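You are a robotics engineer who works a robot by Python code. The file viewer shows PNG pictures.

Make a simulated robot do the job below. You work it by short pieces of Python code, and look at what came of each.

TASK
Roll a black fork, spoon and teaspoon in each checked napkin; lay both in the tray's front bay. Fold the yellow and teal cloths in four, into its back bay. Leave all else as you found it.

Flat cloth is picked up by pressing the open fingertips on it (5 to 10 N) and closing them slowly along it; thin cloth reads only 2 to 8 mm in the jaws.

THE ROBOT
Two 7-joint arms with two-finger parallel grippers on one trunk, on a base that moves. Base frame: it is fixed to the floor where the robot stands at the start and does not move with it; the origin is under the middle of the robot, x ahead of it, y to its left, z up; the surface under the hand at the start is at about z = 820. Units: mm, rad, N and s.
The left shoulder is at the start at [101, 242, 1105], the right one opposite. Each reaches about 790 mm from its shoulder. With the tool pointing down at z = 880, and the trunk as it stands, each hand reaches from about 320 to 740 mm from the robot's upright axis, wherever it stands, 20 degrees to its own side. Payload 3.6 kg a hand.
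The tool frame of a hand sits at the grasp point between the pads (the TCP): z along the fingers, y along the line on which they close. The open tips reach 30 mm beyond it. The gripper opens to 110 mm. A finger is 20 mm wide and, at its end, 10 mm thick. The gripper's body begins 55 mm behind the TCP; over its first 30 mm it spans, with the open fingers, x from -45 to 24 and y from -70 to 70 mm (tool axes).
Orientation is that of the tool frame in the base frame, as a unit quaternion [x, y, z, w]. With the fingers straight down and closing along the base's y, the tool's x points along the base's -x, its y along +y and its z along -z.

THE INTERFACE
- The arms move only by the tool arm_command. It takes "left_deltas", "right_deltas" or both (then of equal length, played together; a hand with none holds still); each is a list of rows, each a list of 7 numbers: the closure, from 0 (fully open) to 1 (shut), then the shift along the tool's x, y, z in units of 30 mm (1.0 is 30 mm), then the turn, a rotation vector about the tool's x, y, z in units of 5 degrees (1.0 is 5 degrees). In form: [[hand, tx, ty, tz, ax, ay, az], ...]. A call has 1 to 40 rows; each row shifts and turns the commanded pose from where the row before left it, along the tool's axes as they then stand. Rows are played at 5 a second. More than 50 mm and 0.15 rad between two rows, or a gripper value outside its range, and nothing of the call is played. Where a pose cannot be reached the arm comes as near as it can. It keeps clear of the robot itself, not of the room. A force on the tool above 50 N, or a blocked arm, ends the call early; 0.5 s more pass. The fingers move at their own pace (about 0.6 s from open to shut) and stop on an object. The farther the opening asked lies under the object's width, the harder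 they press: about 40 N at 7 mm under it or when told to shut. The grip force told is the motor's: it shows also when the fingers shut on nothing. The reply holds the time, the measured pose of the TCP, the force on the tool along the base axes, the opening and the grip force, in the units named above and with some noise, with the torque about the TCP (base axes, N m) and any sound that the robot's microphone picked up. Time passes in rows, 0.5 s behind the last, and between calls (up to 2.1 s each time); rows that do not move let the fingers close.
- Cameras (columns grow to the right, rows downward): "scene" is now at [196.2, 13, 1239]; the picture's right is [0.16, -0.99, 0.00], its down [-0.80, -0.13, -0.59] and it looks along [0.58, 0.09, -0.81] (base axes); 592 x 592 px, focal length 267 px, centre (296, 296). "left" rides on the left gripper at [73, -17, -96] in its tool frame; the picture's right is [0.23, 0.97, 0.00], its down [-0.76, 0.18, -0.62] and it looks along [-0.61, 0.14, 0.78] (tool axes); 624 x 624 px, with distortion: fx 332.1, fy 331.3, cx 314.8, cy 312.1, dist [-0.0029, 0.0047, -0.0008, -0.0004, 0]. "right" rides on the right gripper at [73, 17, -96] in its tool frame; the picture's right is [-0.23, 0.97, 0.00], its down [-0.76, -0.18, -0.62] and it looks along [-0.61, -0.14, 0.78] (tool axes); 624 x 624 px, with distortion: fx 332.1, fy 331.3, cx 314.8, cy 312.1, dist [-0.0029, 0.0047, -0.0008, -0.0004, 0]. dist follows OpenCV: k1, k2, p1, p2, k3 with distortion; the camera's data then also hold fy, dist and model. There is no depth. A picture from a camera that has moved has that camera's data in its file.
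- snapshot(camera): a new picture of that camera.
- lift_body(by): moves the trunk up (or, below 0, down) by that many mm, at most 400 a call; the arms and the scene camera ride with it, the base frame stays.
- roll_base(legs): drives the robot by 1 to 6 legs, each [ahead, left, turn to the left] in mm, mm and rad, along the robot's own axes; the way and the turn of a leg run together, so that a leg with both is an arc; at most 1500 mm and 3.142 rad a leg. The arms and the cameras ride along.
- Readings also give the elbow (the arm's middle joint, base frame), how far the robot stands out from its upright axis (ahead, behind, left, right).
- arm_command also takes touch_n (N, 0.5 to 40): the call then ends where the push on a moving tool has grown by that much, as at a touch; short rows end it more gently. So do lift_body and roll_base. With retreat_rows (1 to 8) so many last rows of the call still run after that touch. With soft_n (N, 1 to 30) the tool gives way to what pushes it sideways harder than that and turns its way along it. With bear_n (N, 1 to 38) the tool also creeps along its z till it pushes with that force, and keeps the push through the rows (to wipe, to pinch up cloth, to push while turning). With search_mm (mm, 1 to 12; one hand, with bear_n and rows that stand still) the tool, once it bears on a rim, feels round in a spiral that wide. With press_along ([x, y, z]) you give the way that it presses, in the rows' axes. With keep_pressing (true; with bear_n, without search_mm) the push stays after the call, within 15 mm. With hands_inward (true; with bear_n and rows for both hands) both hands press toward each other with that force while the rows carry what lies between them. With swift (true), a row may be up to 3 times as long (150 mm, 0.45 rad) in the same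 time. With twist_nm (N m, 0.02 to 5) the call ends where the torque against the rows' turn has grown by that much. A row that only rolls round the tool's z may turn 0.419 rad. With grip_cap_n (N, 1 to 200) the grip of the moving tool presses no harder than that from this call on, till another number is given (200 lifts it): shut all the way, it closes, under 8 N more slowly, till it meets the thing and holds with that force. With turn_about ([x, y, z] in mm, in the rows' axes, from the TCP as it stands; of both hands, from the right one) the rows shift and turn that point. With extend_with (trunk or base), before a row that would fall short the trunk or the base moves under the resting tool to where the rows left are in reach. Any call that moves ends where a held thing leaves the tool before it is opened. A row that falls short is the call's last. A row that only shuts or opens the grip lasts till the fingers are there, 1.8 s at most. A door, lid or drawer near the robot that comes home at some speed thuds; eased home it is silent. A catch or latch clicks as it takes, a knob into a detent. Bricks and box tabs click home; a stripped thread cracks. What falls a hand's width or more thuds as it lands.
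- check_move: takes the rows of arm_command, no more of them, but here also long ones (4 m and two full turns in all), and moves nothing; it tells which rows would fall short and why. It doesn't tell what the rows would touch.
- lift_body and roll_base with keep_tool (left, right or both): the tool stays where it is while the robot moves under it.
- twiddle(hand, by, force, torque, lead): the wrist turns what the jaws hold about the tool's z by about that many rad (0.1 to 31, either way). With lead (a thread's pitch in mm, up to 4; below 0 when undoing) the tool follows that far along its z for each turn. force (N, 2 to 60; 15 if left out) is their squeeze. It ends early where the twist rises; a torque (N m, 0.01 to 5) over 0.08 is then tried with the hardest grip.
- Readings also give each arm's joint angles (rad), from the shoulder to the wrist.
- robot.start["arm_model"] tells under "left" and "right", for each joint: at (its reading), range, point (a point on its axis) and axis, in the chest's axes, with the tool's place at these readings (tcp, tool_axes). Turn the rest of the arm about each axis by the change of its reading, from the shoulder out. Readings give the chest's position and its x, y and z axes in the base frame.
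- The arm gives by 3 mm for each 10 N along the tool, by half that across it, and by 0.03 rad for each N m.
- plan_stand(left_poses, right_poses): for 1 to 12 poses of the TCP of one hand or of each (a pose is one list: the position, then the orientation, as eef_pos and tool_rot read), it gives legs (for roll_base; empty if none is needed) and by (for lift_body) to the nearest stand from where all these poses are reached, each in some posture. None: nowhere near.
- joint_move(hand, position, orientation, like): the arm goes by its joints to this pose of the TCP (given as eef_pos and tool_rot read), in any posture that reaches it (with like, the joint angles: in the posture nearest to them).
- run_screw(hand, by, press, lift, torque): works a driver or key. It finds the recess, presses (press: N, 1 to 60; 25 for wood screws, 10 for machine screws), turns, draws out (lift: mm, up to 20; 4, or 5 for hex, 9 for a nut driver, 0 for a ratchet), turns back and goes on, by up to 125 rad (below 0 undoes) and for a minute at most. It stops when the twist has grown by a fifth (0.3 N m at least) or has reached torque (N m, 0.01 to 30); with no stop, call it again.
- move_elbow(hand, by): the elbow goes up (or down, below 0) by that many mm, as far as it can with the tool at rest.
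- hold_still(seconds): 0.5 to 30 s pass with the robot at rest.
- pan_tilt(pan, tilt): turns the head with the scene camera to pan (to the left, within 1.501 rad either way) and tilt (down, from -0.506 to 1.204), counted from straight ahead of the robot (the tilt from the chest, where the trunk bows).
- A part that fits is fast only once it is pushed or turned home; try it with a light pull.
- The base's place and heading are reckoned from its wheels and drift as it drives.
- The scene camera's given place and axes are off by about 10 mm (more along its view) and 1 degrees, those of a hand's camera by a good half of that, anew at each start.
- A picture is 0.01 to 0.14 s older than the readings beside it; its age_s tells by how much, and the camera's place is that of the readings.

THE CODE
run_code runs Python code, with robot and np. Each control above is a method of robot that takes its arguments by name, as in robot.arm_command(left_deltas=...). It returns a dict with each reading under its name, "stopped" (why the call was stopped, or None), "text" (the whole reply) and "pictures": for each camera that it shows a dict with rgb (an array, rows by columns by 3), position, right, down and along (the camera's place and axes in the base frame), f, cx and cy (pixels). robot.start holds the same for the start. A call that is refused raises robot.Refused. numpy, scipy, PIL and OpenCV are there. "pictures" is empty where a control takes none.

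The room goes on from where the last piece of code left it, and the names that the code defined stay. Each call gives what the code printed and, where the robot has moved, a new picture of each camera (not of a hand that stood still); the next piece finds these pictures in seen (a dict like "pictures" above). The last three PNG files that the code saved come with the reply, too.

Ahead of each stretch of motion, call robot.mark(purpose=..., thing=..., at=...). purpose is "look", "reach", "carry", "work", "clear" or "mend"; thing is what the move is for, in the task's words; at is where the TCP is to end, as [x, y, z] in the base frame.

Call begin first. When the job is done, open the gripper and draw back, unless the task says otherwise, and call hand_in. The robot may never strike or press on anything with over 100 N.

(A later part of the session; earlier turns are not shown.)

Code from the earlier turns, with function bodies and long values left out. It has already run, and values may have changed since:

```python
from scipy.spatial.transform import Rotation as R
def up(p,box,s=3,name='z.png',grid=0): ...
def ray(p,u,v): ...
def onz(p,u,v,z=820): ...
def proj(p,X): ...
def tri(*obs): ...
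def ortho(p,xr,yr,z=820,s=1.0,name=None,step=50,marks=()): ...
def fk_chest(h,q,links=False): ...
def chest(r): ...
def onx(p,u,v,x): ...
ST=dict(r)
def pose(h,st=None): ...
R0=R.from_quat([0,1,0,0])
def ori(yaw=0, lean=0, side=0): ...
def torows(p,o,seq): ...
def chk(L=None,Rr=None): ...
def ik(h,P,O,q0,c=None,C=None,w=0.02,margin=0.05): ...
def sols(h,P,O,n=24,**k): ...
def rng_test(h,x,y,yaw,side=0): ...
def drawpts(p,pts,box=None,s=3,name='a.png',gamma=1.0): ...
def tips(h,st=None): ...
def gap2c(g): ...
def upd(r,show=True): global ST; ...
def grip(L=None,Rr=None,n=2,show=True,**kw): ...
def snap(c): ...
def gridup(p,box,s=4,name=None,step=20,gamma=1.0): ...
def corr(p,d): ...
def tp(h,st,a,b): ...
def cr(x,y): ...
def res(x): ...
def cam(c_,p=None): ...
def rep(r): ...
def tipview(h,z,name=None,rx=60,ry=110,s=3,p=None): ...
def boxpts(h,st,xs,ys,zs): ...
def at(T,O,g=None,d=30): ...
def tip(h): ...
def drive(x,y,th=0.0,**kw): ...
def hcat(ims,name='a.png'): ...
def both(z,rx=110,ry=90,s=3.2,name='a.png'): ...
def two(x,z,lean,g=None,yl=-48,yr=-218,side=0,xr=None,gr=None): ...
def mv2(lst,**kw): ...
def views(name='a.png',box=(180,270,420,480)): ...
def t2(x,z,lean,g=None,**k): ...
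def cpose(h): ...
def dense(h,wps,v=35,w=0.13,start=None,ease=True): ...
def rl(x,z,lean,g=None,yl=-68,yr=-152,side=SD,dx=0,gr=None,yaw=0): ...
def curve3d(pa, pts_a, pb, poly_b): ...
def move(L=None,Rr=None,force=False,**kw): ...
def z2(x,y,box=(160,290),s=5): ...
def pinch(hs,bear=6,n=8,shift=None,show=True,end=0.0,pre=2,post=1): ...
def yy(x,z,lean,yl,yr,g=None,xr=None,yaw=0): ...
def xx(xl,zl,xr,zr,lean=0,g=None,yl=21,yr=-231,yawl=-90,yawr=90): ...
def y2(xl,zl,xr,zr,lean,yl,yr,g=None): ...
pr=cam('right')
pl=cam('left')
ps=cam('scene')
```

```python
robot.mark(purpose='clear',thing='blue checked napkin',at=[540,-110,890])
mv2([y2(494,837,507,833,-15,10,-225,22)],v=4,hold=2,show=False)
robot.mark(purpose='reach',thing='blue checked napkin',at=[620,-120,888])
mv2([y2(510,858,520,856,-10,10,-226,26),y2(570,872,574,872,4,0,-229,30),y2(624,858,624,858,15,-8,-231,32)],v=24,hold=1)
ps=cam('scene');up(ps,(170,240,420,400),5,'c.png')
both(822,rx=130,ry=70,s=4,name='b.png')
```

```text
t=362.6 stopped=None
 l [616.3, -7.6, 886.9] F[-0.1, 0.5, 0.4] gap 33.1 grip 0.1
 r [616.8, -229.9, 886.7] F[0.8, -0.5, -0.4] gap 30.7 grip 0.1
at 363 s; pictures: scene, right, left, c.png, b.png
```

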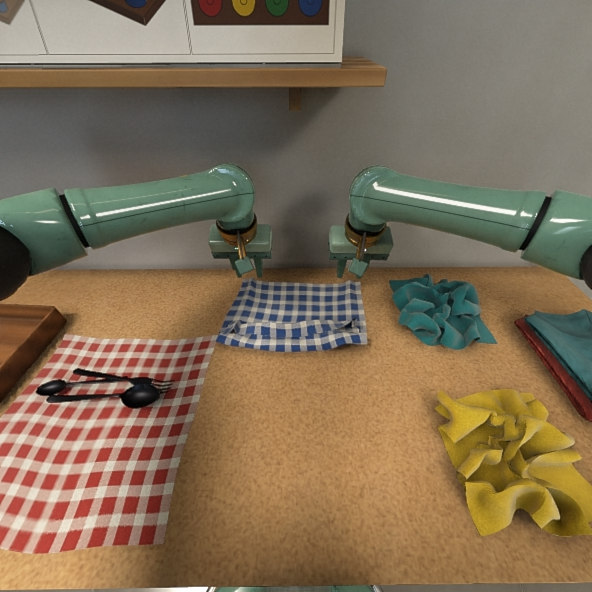

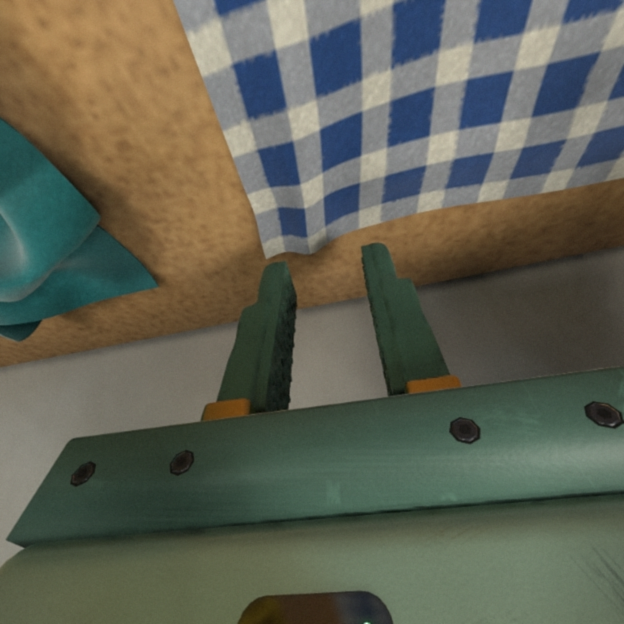

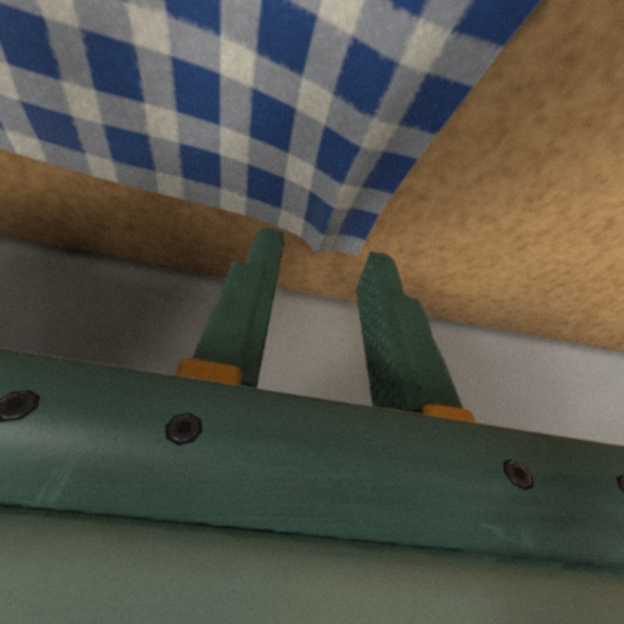

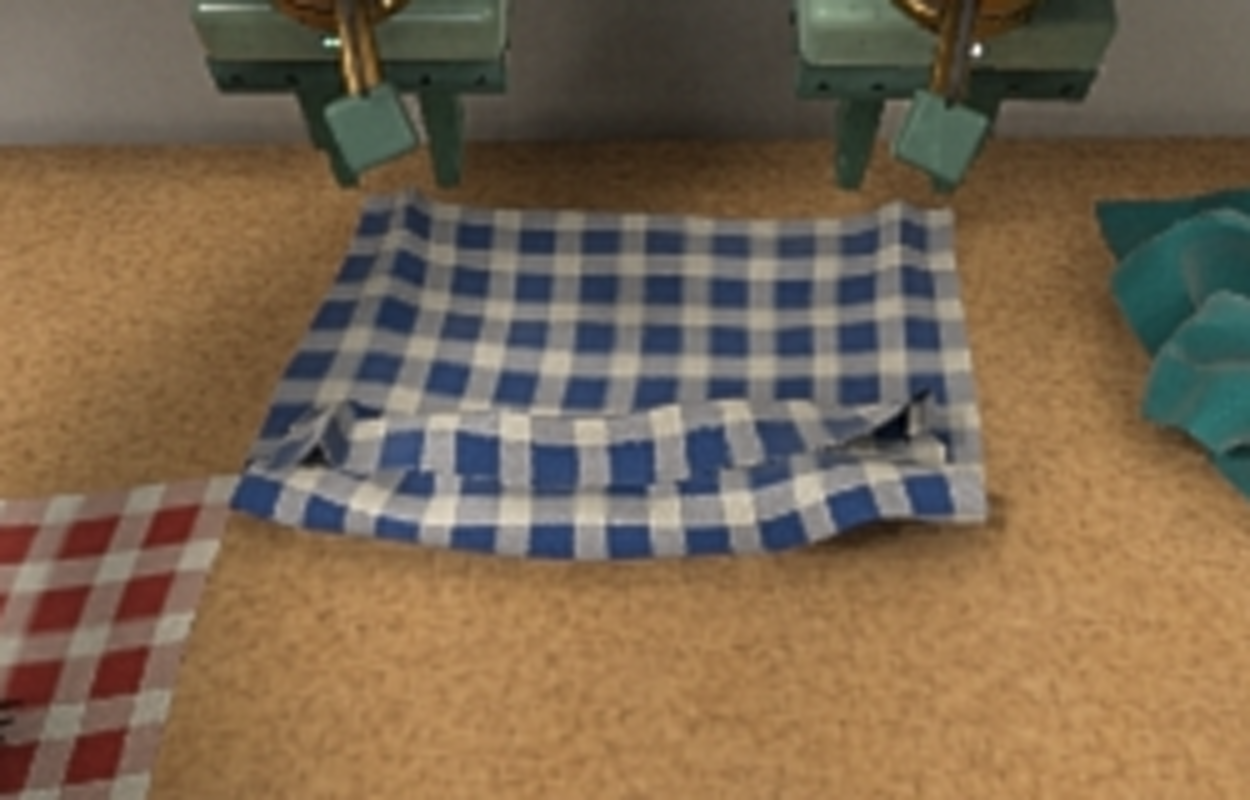

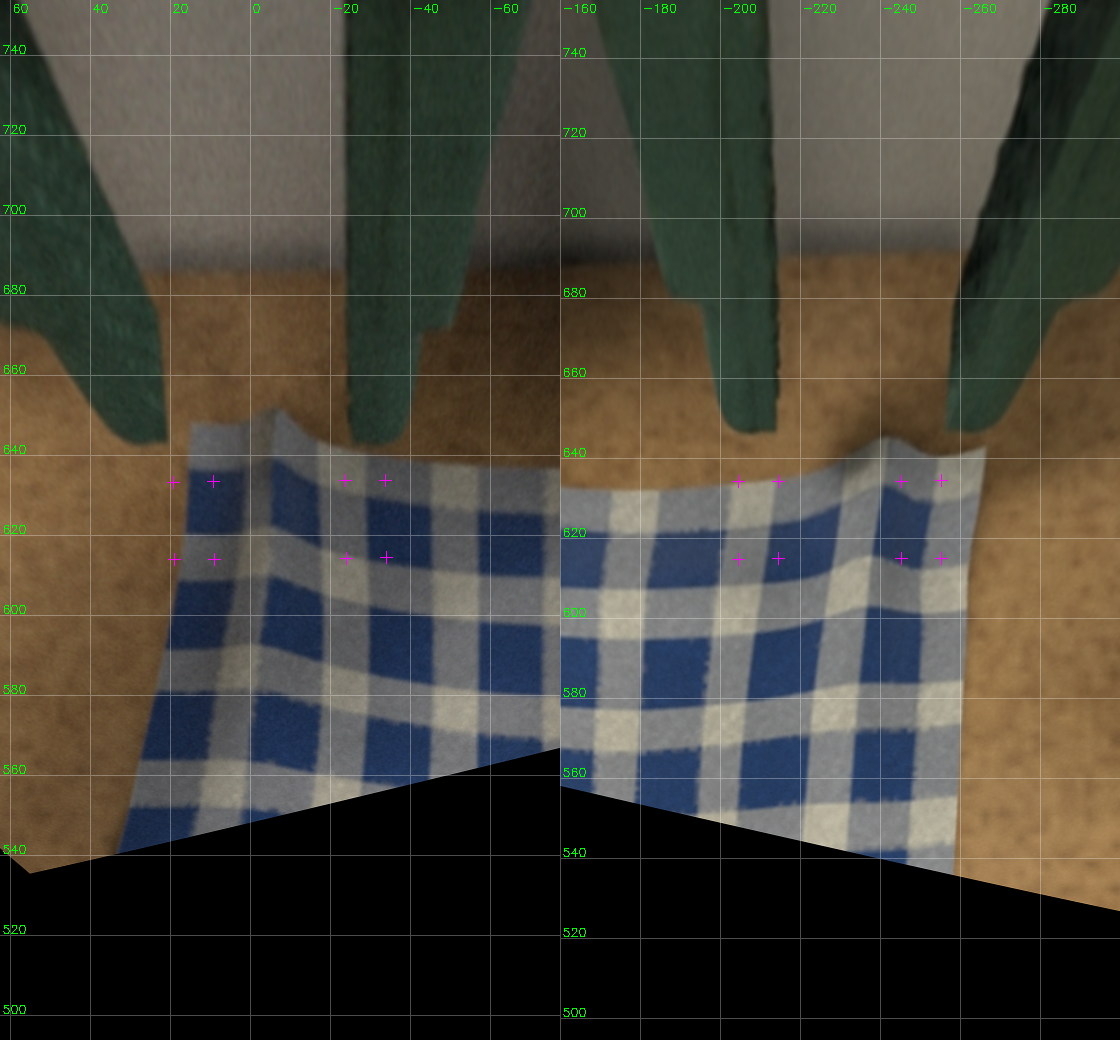

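```python
move([at([640,-6,842],ori(0,15),30),at([643,-6,826],ori(0,15),30)],[at([636,-239,842],ori(0,15),30),at([638,-240,826],ori(0,15),30)],v=16,hold=1)
robot.mark(purpose='work',thing='blue checked napkin',at=[633,-122,851])
pinch(['left','right'],5,7,{'left':[0,-8,0],'right':[0,9,0]},pre=3,post=3)
both(822,rx=80,ry=70,s=4,name='b.png')
```

```text
t=363.8 stopped=None
 l [635.8, -5.6, 854.7] F[0.1, 0.6, 0.6] gap 30.2 grip 0.0
 r [629.8, -240.0, 855.1] F[1.0, -0.3, -0.3] gap 30.7 grip 0.1
t=366.6 stopped=None
 l [636.6, -14.6, 849.4] F[0.5, -0.4, 3.7] gap 2.0 grip 21.0
 r [631.8, -231.3, 850.7] F[-0.7, -0.5, 5.4] gap 2.0 grip 20.8
at 367 s; pictures: scene, right, left, b.png
```

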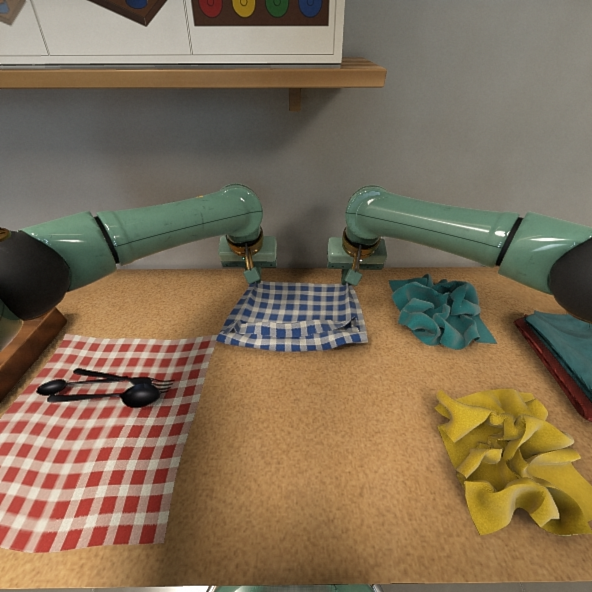

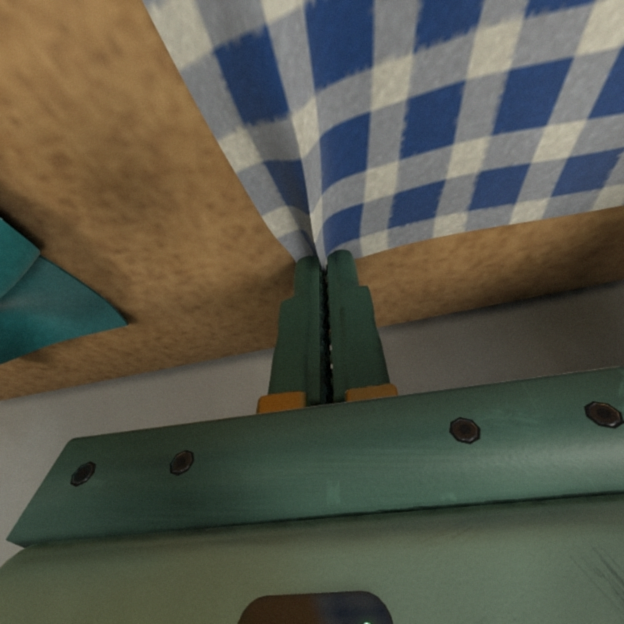

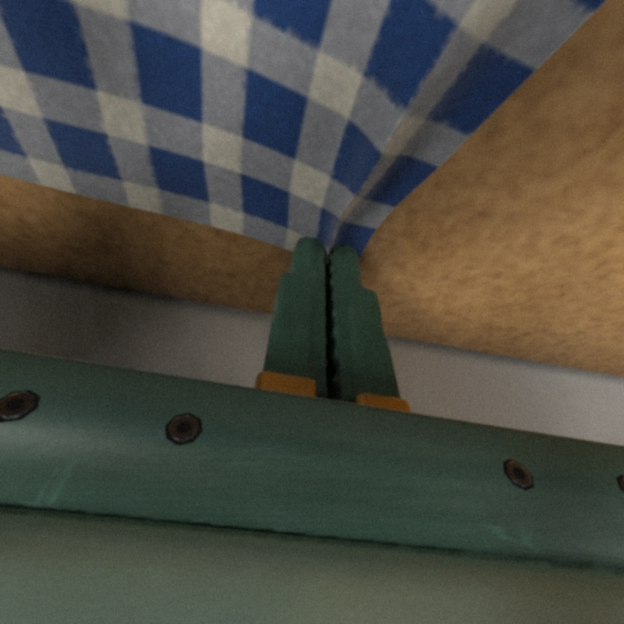

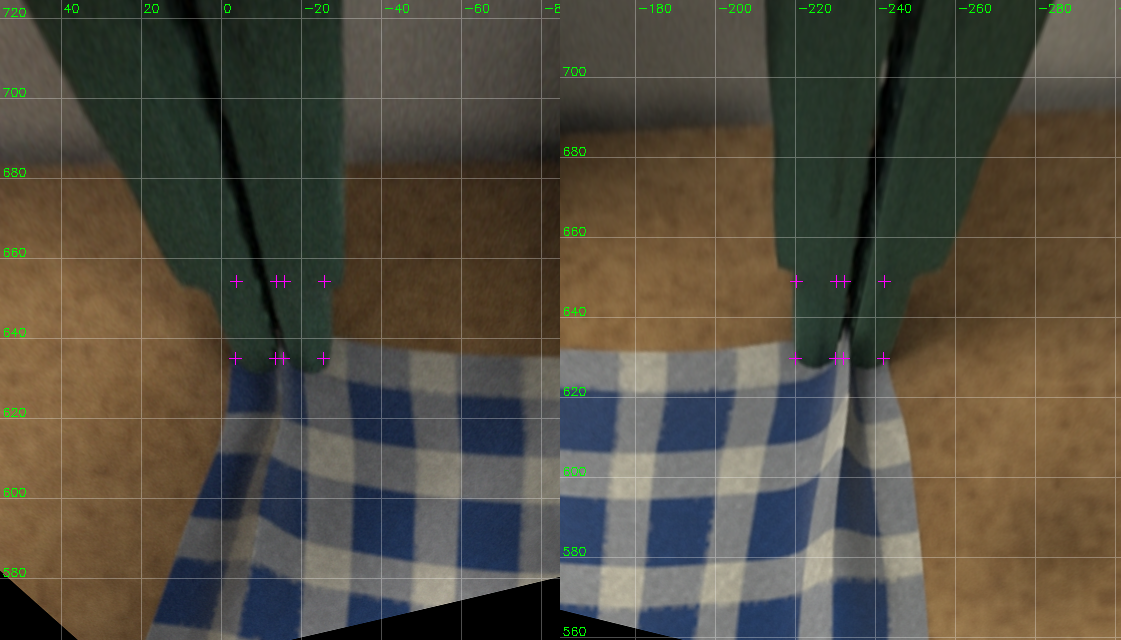

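```python
robot.mark(purpose='work',thing='blue checked napkin',at=[415,-105,860])
mv2([yy(628,850,17,-12,-228),yy(598,888,22,-6,-222),yy(555,916,27,0,-216),yy(510,924,31,3,-213),yy(470,908,35,3,-213),yy(443,875,38,3,-213),yy(434,848,40,3,-213)],v=20,hold=2)
ps=cam('scene');up(ps,(170,240,420,420),5,'c.png')
pr=cam('right');pl=cam('left');hcat([drawpts(pl,[],(0,0,500,400),1.7,None,0.7),drawpts(pr,[],(124,0,624,400),1.7,None,0.7)],'b.png')
```

```text
t=370.6 stopped=None
 l [414.8, 3.4, 871.8] F[-0.1, -3.2, 0.5] gap 2.0 grip 20.8
 r [414.3, -212.7, 868.6] F[2.5, 3.0, -0.3] gap 2.0 grip 20.5
at 371 s; pictures: scene, right, left, c.png, b.png
```

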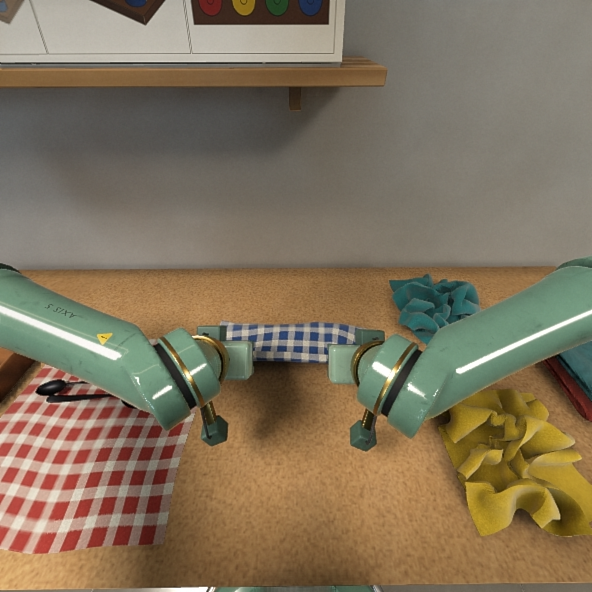

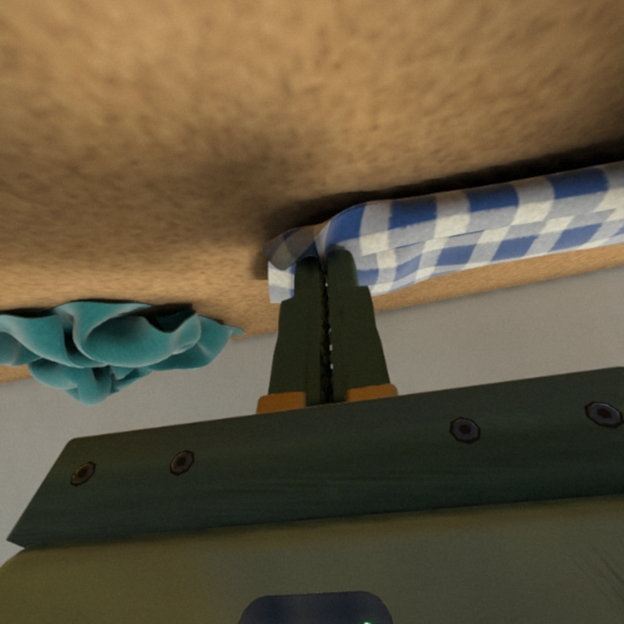

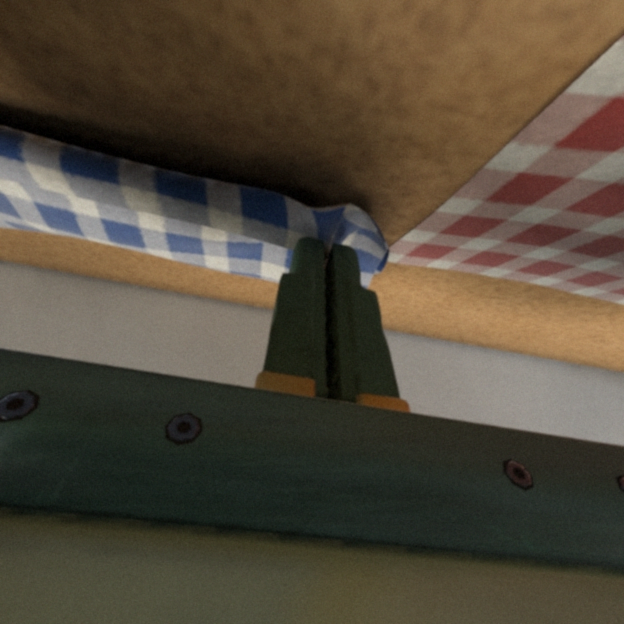

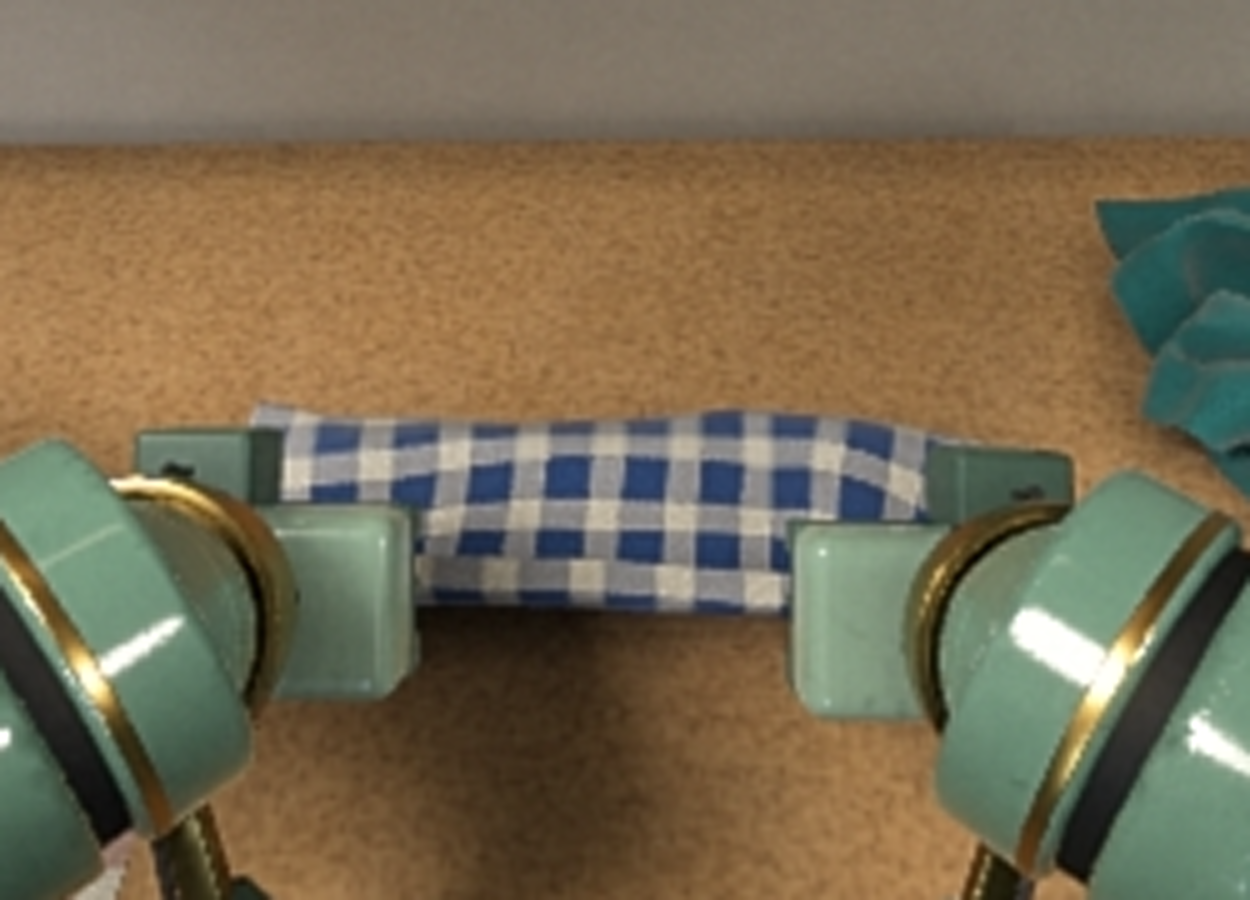

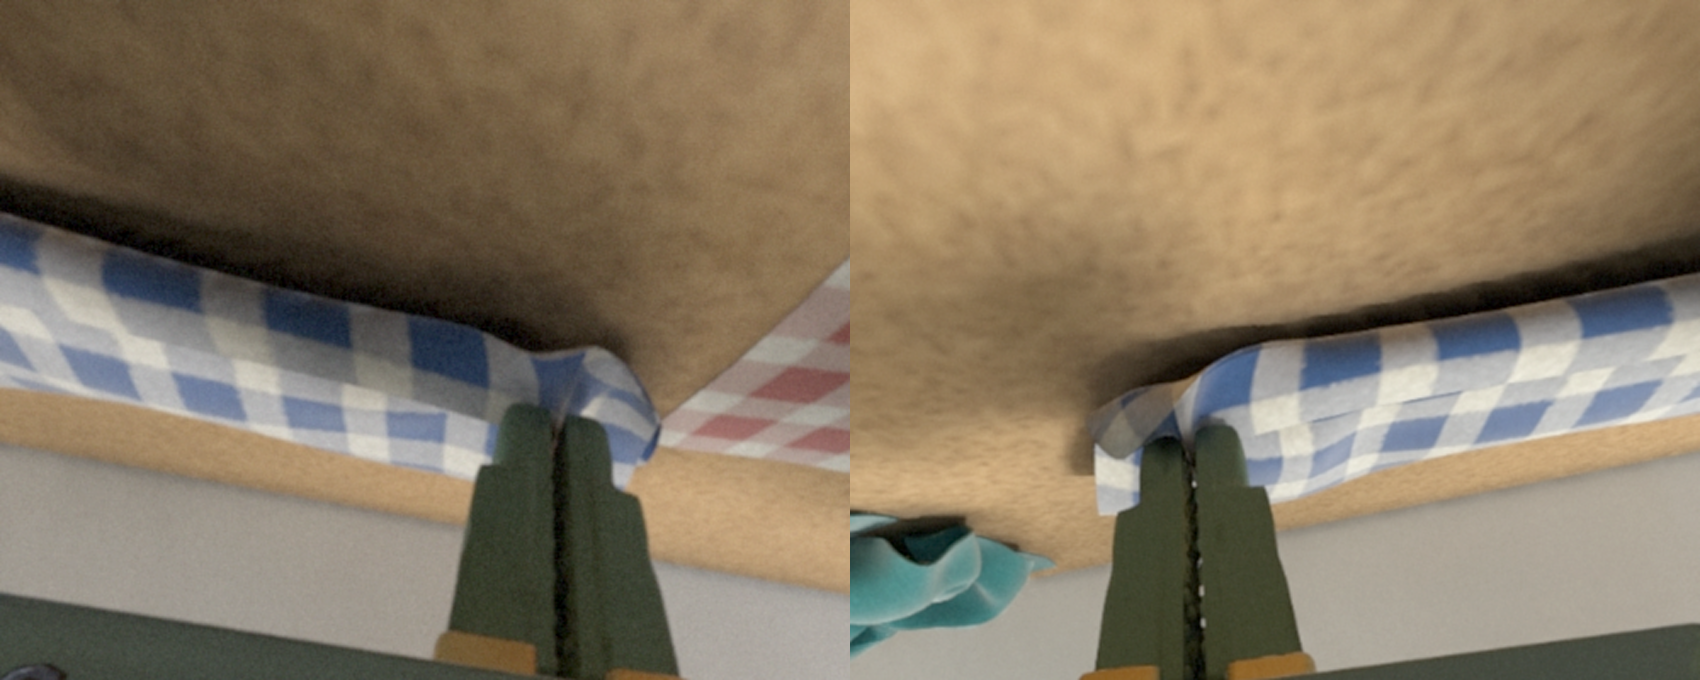

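```python
mv2([yy(422,844,41,2,-212),yy(410,838,42,2,-212)],v=9,hold=2)
ps=cam('scene');up(ps,(170,240,420,420),5,'c.png')
pr=cam('right');pl=cam('left');hcat([drawpts(pl,[],(0,0,500,400),1.7,None,0.7),drawpts(pr,[],(124,0,624,400),1.7,None,0.7)],'b.png')
a=ortho(ps,(360,580),(-290,90),832,3,'a.png',step=20)
```

```text
t=371.8 stopped=None
 l [390.8, 1.7, 859.8] F[0.0, -1.1, 1.0] gap 2.0 grip 20.5
 r [390.8, -212.5, 860.8] F[2.9, 1.1, -0.2] gap 2.0 grip 20.4
at 372 s; pictures: scene, right, left, c.png, b.png, a.png
```

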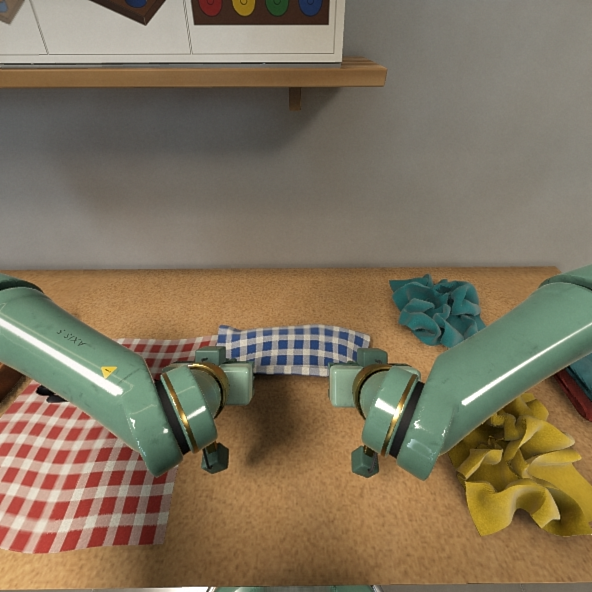

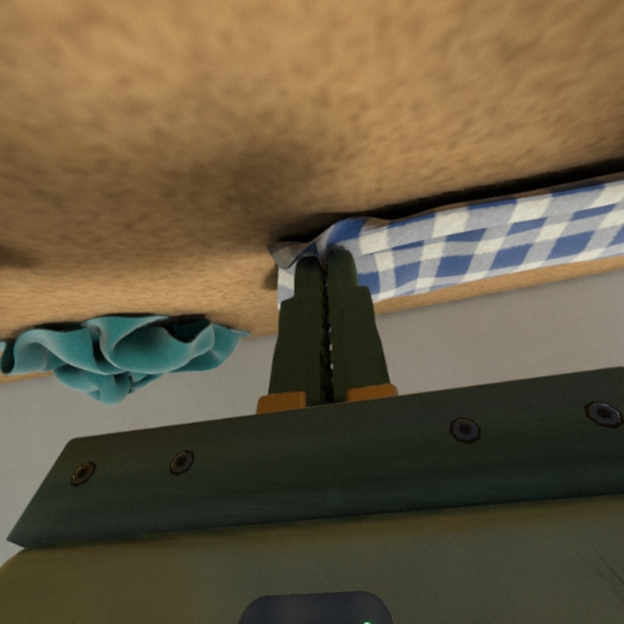

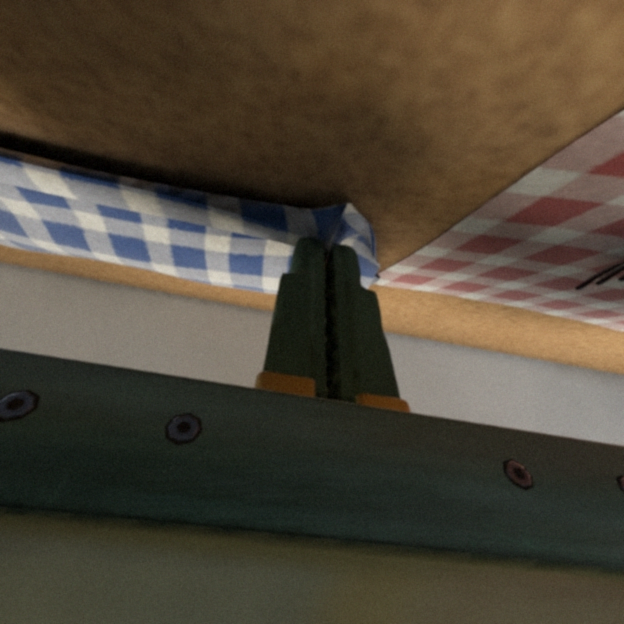

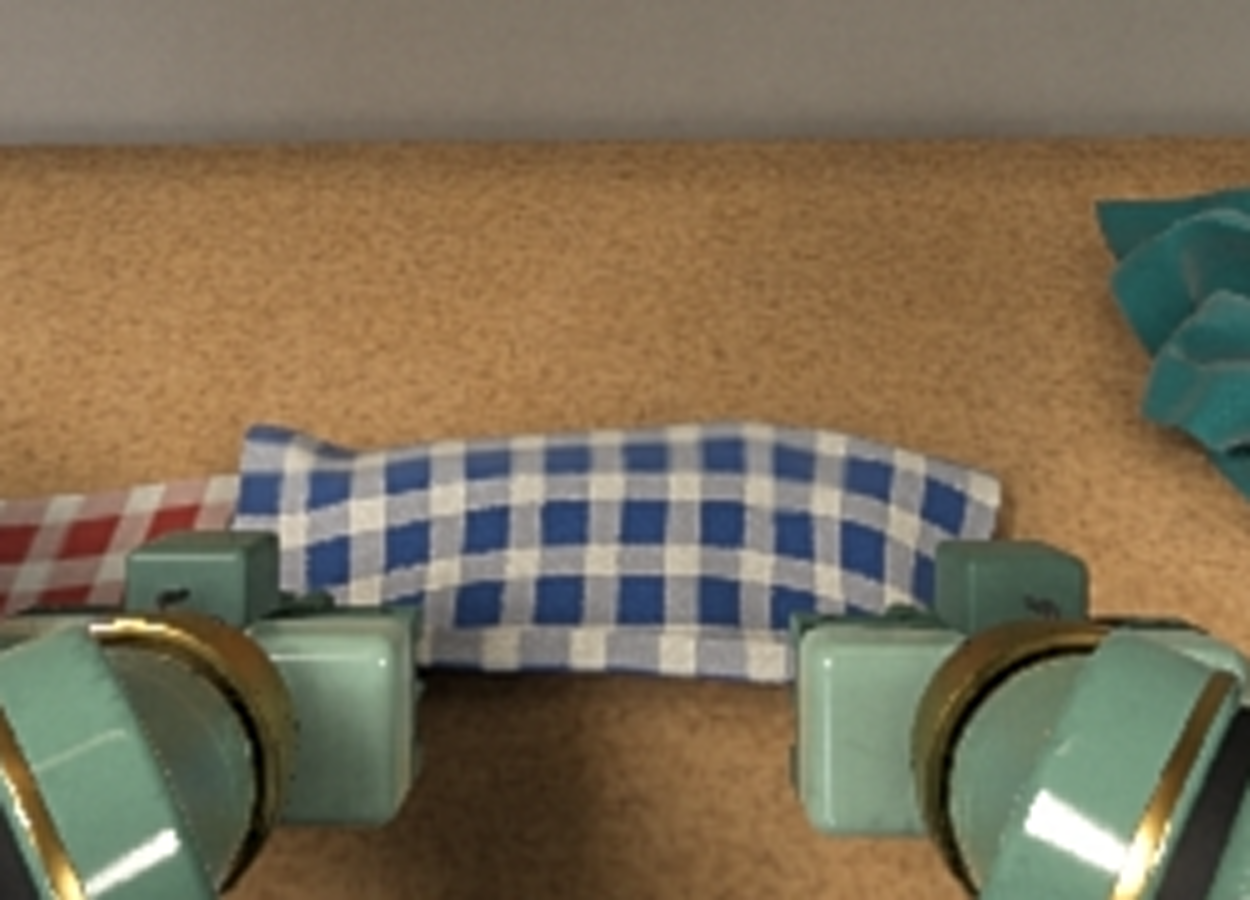

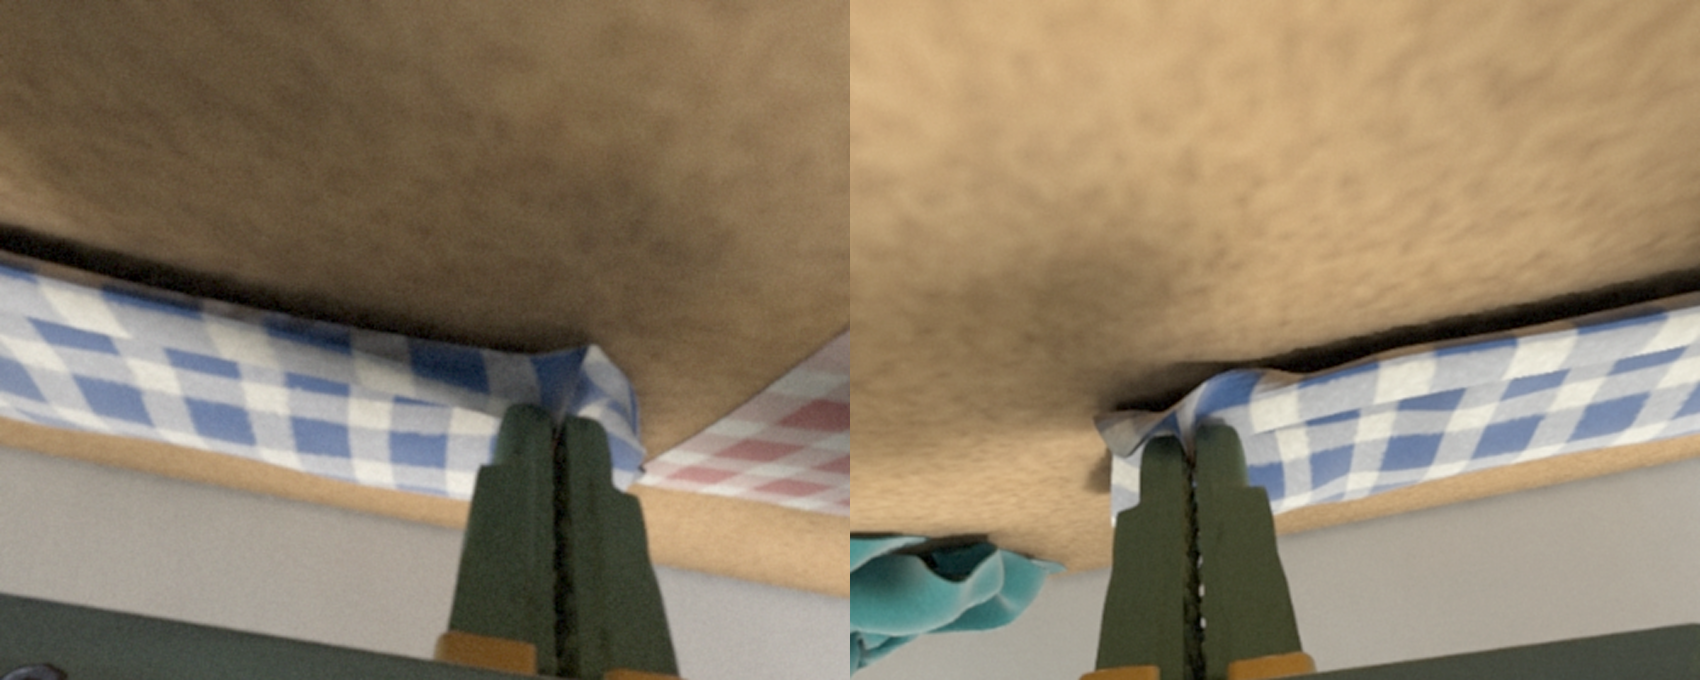

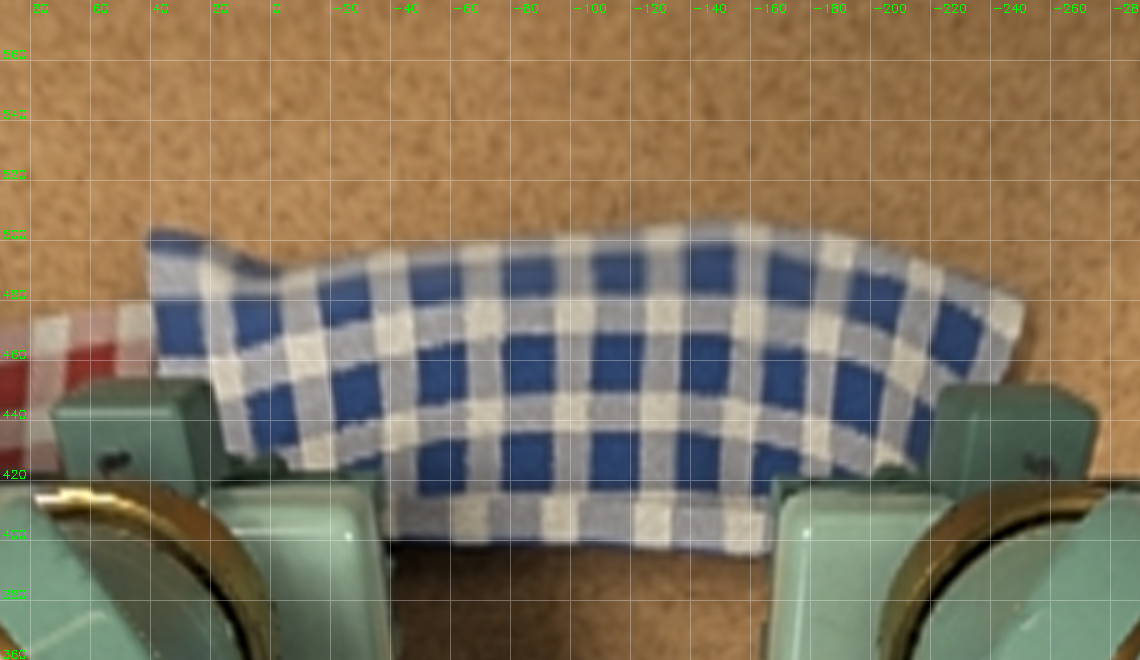

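```python
robot.mark(purpose='clear',thing='blue checked napkin',at=[400,-105,900])
mv2([yy(410,833,42,2,-212)],v=9,show=False)
mv2([yy(408,833,42,8,-218,20)],v=3,hold=1,show=False)
robot.mark(purpose='reach',thing='blue napkin roll',at=[455,-105,915])
L=[at([388,10,840],ori(0,38),26),at([385,12,875],ori(-25,24),50),at([450,0,890],ori(-90,0),80)]
Rr=[at([388,-220,840],ori(0,38),26),at([385,-222,875],ori(25,24),50),at([450,-205,890],ori(90,0),80)]
move(L,Rr,v=24,w=0.14,hold=1)
ps=cam('scene');up(ps,(170,260,420,420),5,'c.png')
a=ortho(ps,(340,560),(-290,90),830,3,'a.png',step=20)
both(826,rx=100,ry=80,s=3.6,name='b.png')
```

```text
t=377.1 stopped=None
 l [450.5, 0.4, 919.9] F[0.2, 0.4, 0.9] gap 80.9 grip 0.0
 r [449.8, -204.8, 919.9] F[0.0, -0.5, -0.4] gap 80.9 grip 0.0
at 377 s; pictures: scene, right, left, c.png, a.png, b.png
```

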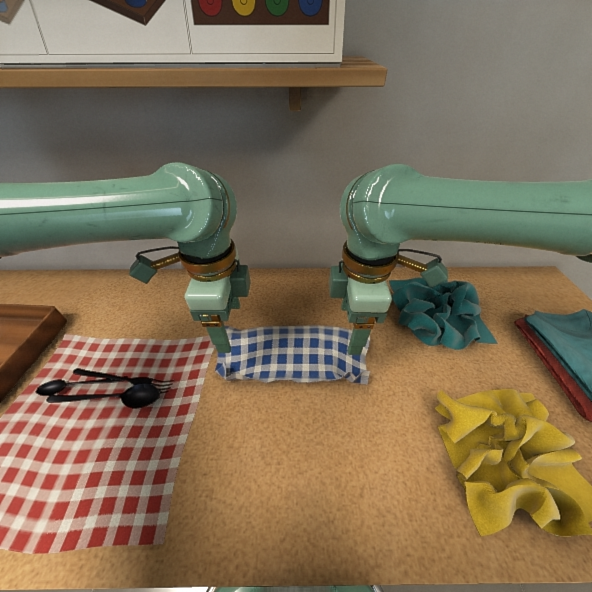

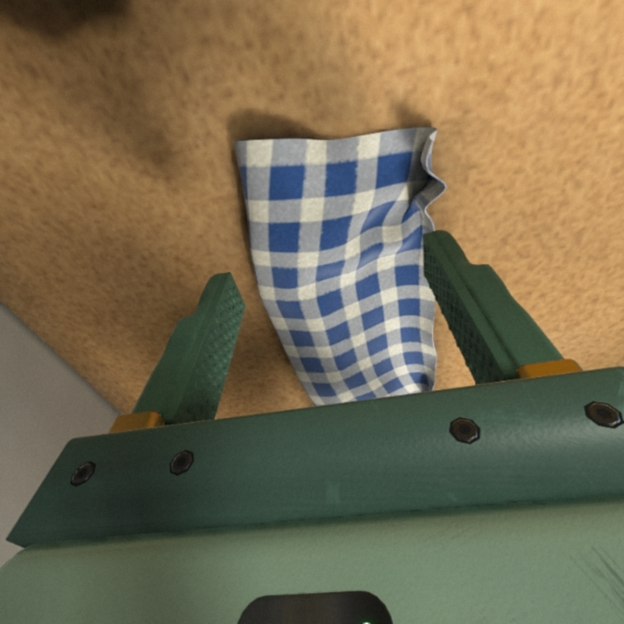

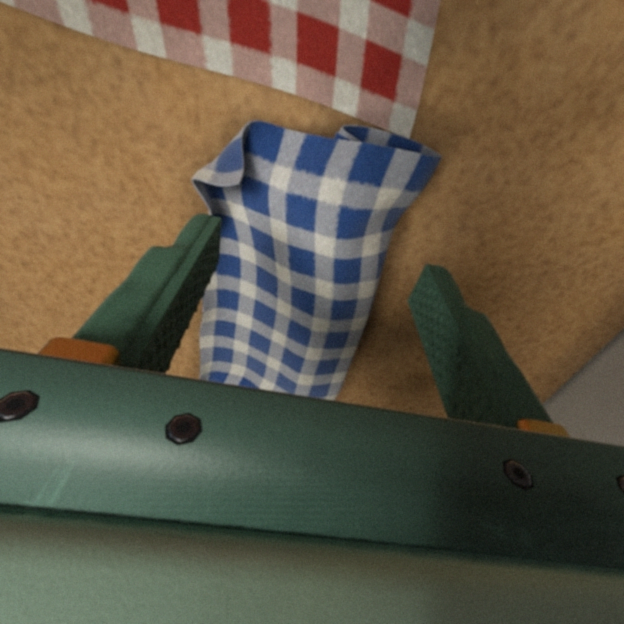

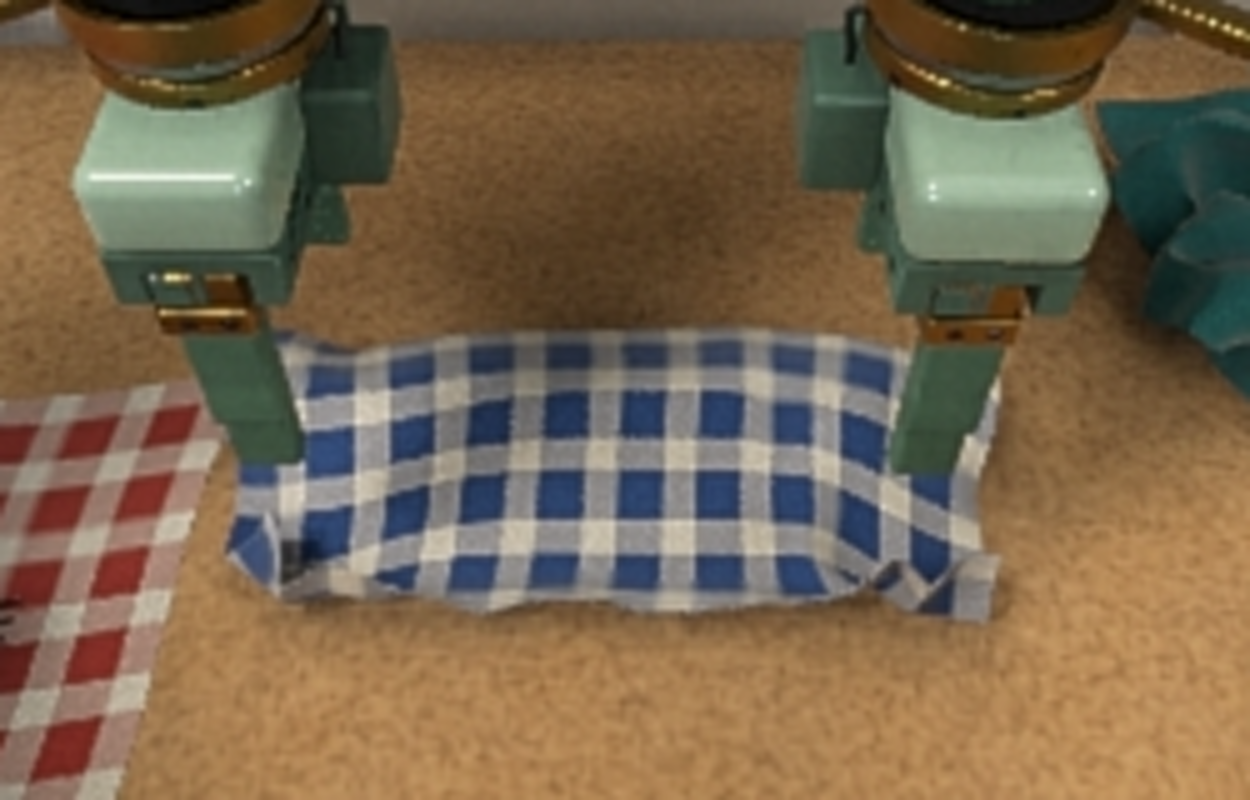

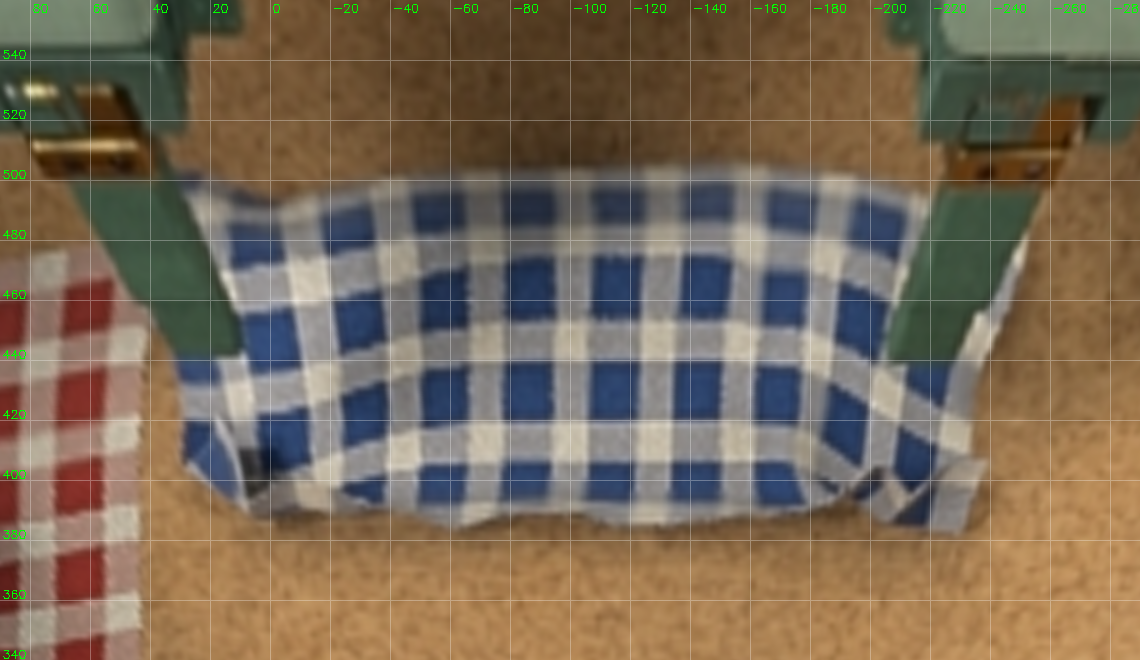

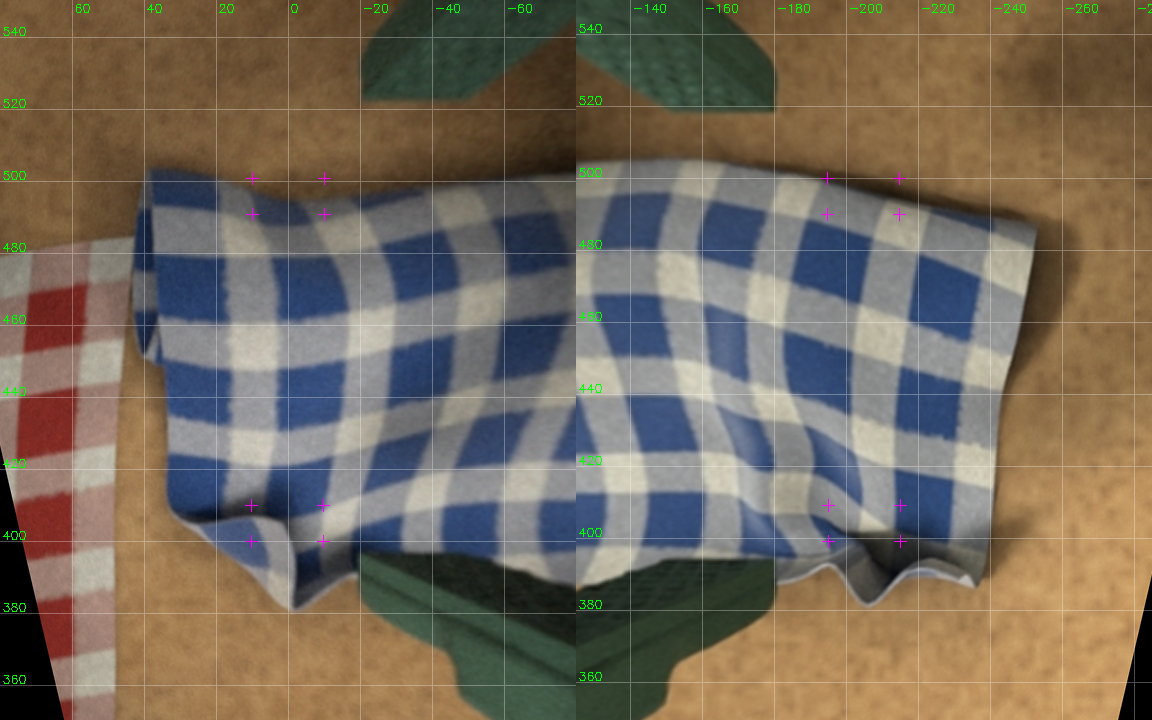

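```python
def rr(xl,xr,z,lean,g=None,yl=-35,yr=-160,side=5,yaw=0,gr=None,zr=None):
    Rz=R.from_euler('z',yaw,degrees=True)
    def O(s,y0): return Rz*R.from_euler('y',-lean,degrees=True)*R.from_euler('x',s,degrees=True)*R.from_euler('z',y0,degrees=True)*R0
    return at([xl,yl,z],O(-side,-90),g),at([xr,yr,z if zr is None else zr],O(side,90),g if gr is None else gr)
robot.mark(purpose='reach',thing='blue napkin roll',at=[470,-98,852])
mv2([rr(466,472,866,0,86),rr(467,473,842,0,86),rr(467,473,824,0,86)],v=14,hold=1)
ps=cam('scene');up(ps,(170,260,420,420),5,'c.png')
pr=cam('right');pl=cam('left');hcat([drawpts(pl,[],(130,60,540,420),2,None,0.8),drawpts(pr,[],(100,60,510,420),2,None,0.8)],'b.png')
```

```text
t=379.0 stopped=None
 l [467.4, -32.2, 854.1] F[-0.2, 0.3, 1.0] gap 86.1 grip 0.1
 r [472.6, -162.7, 854.0] F[-0.1, -0.5, -0.3] gap 86.4 grip 0.0
at 379 s; pictures: scene, right, left, c.png, b.png
```

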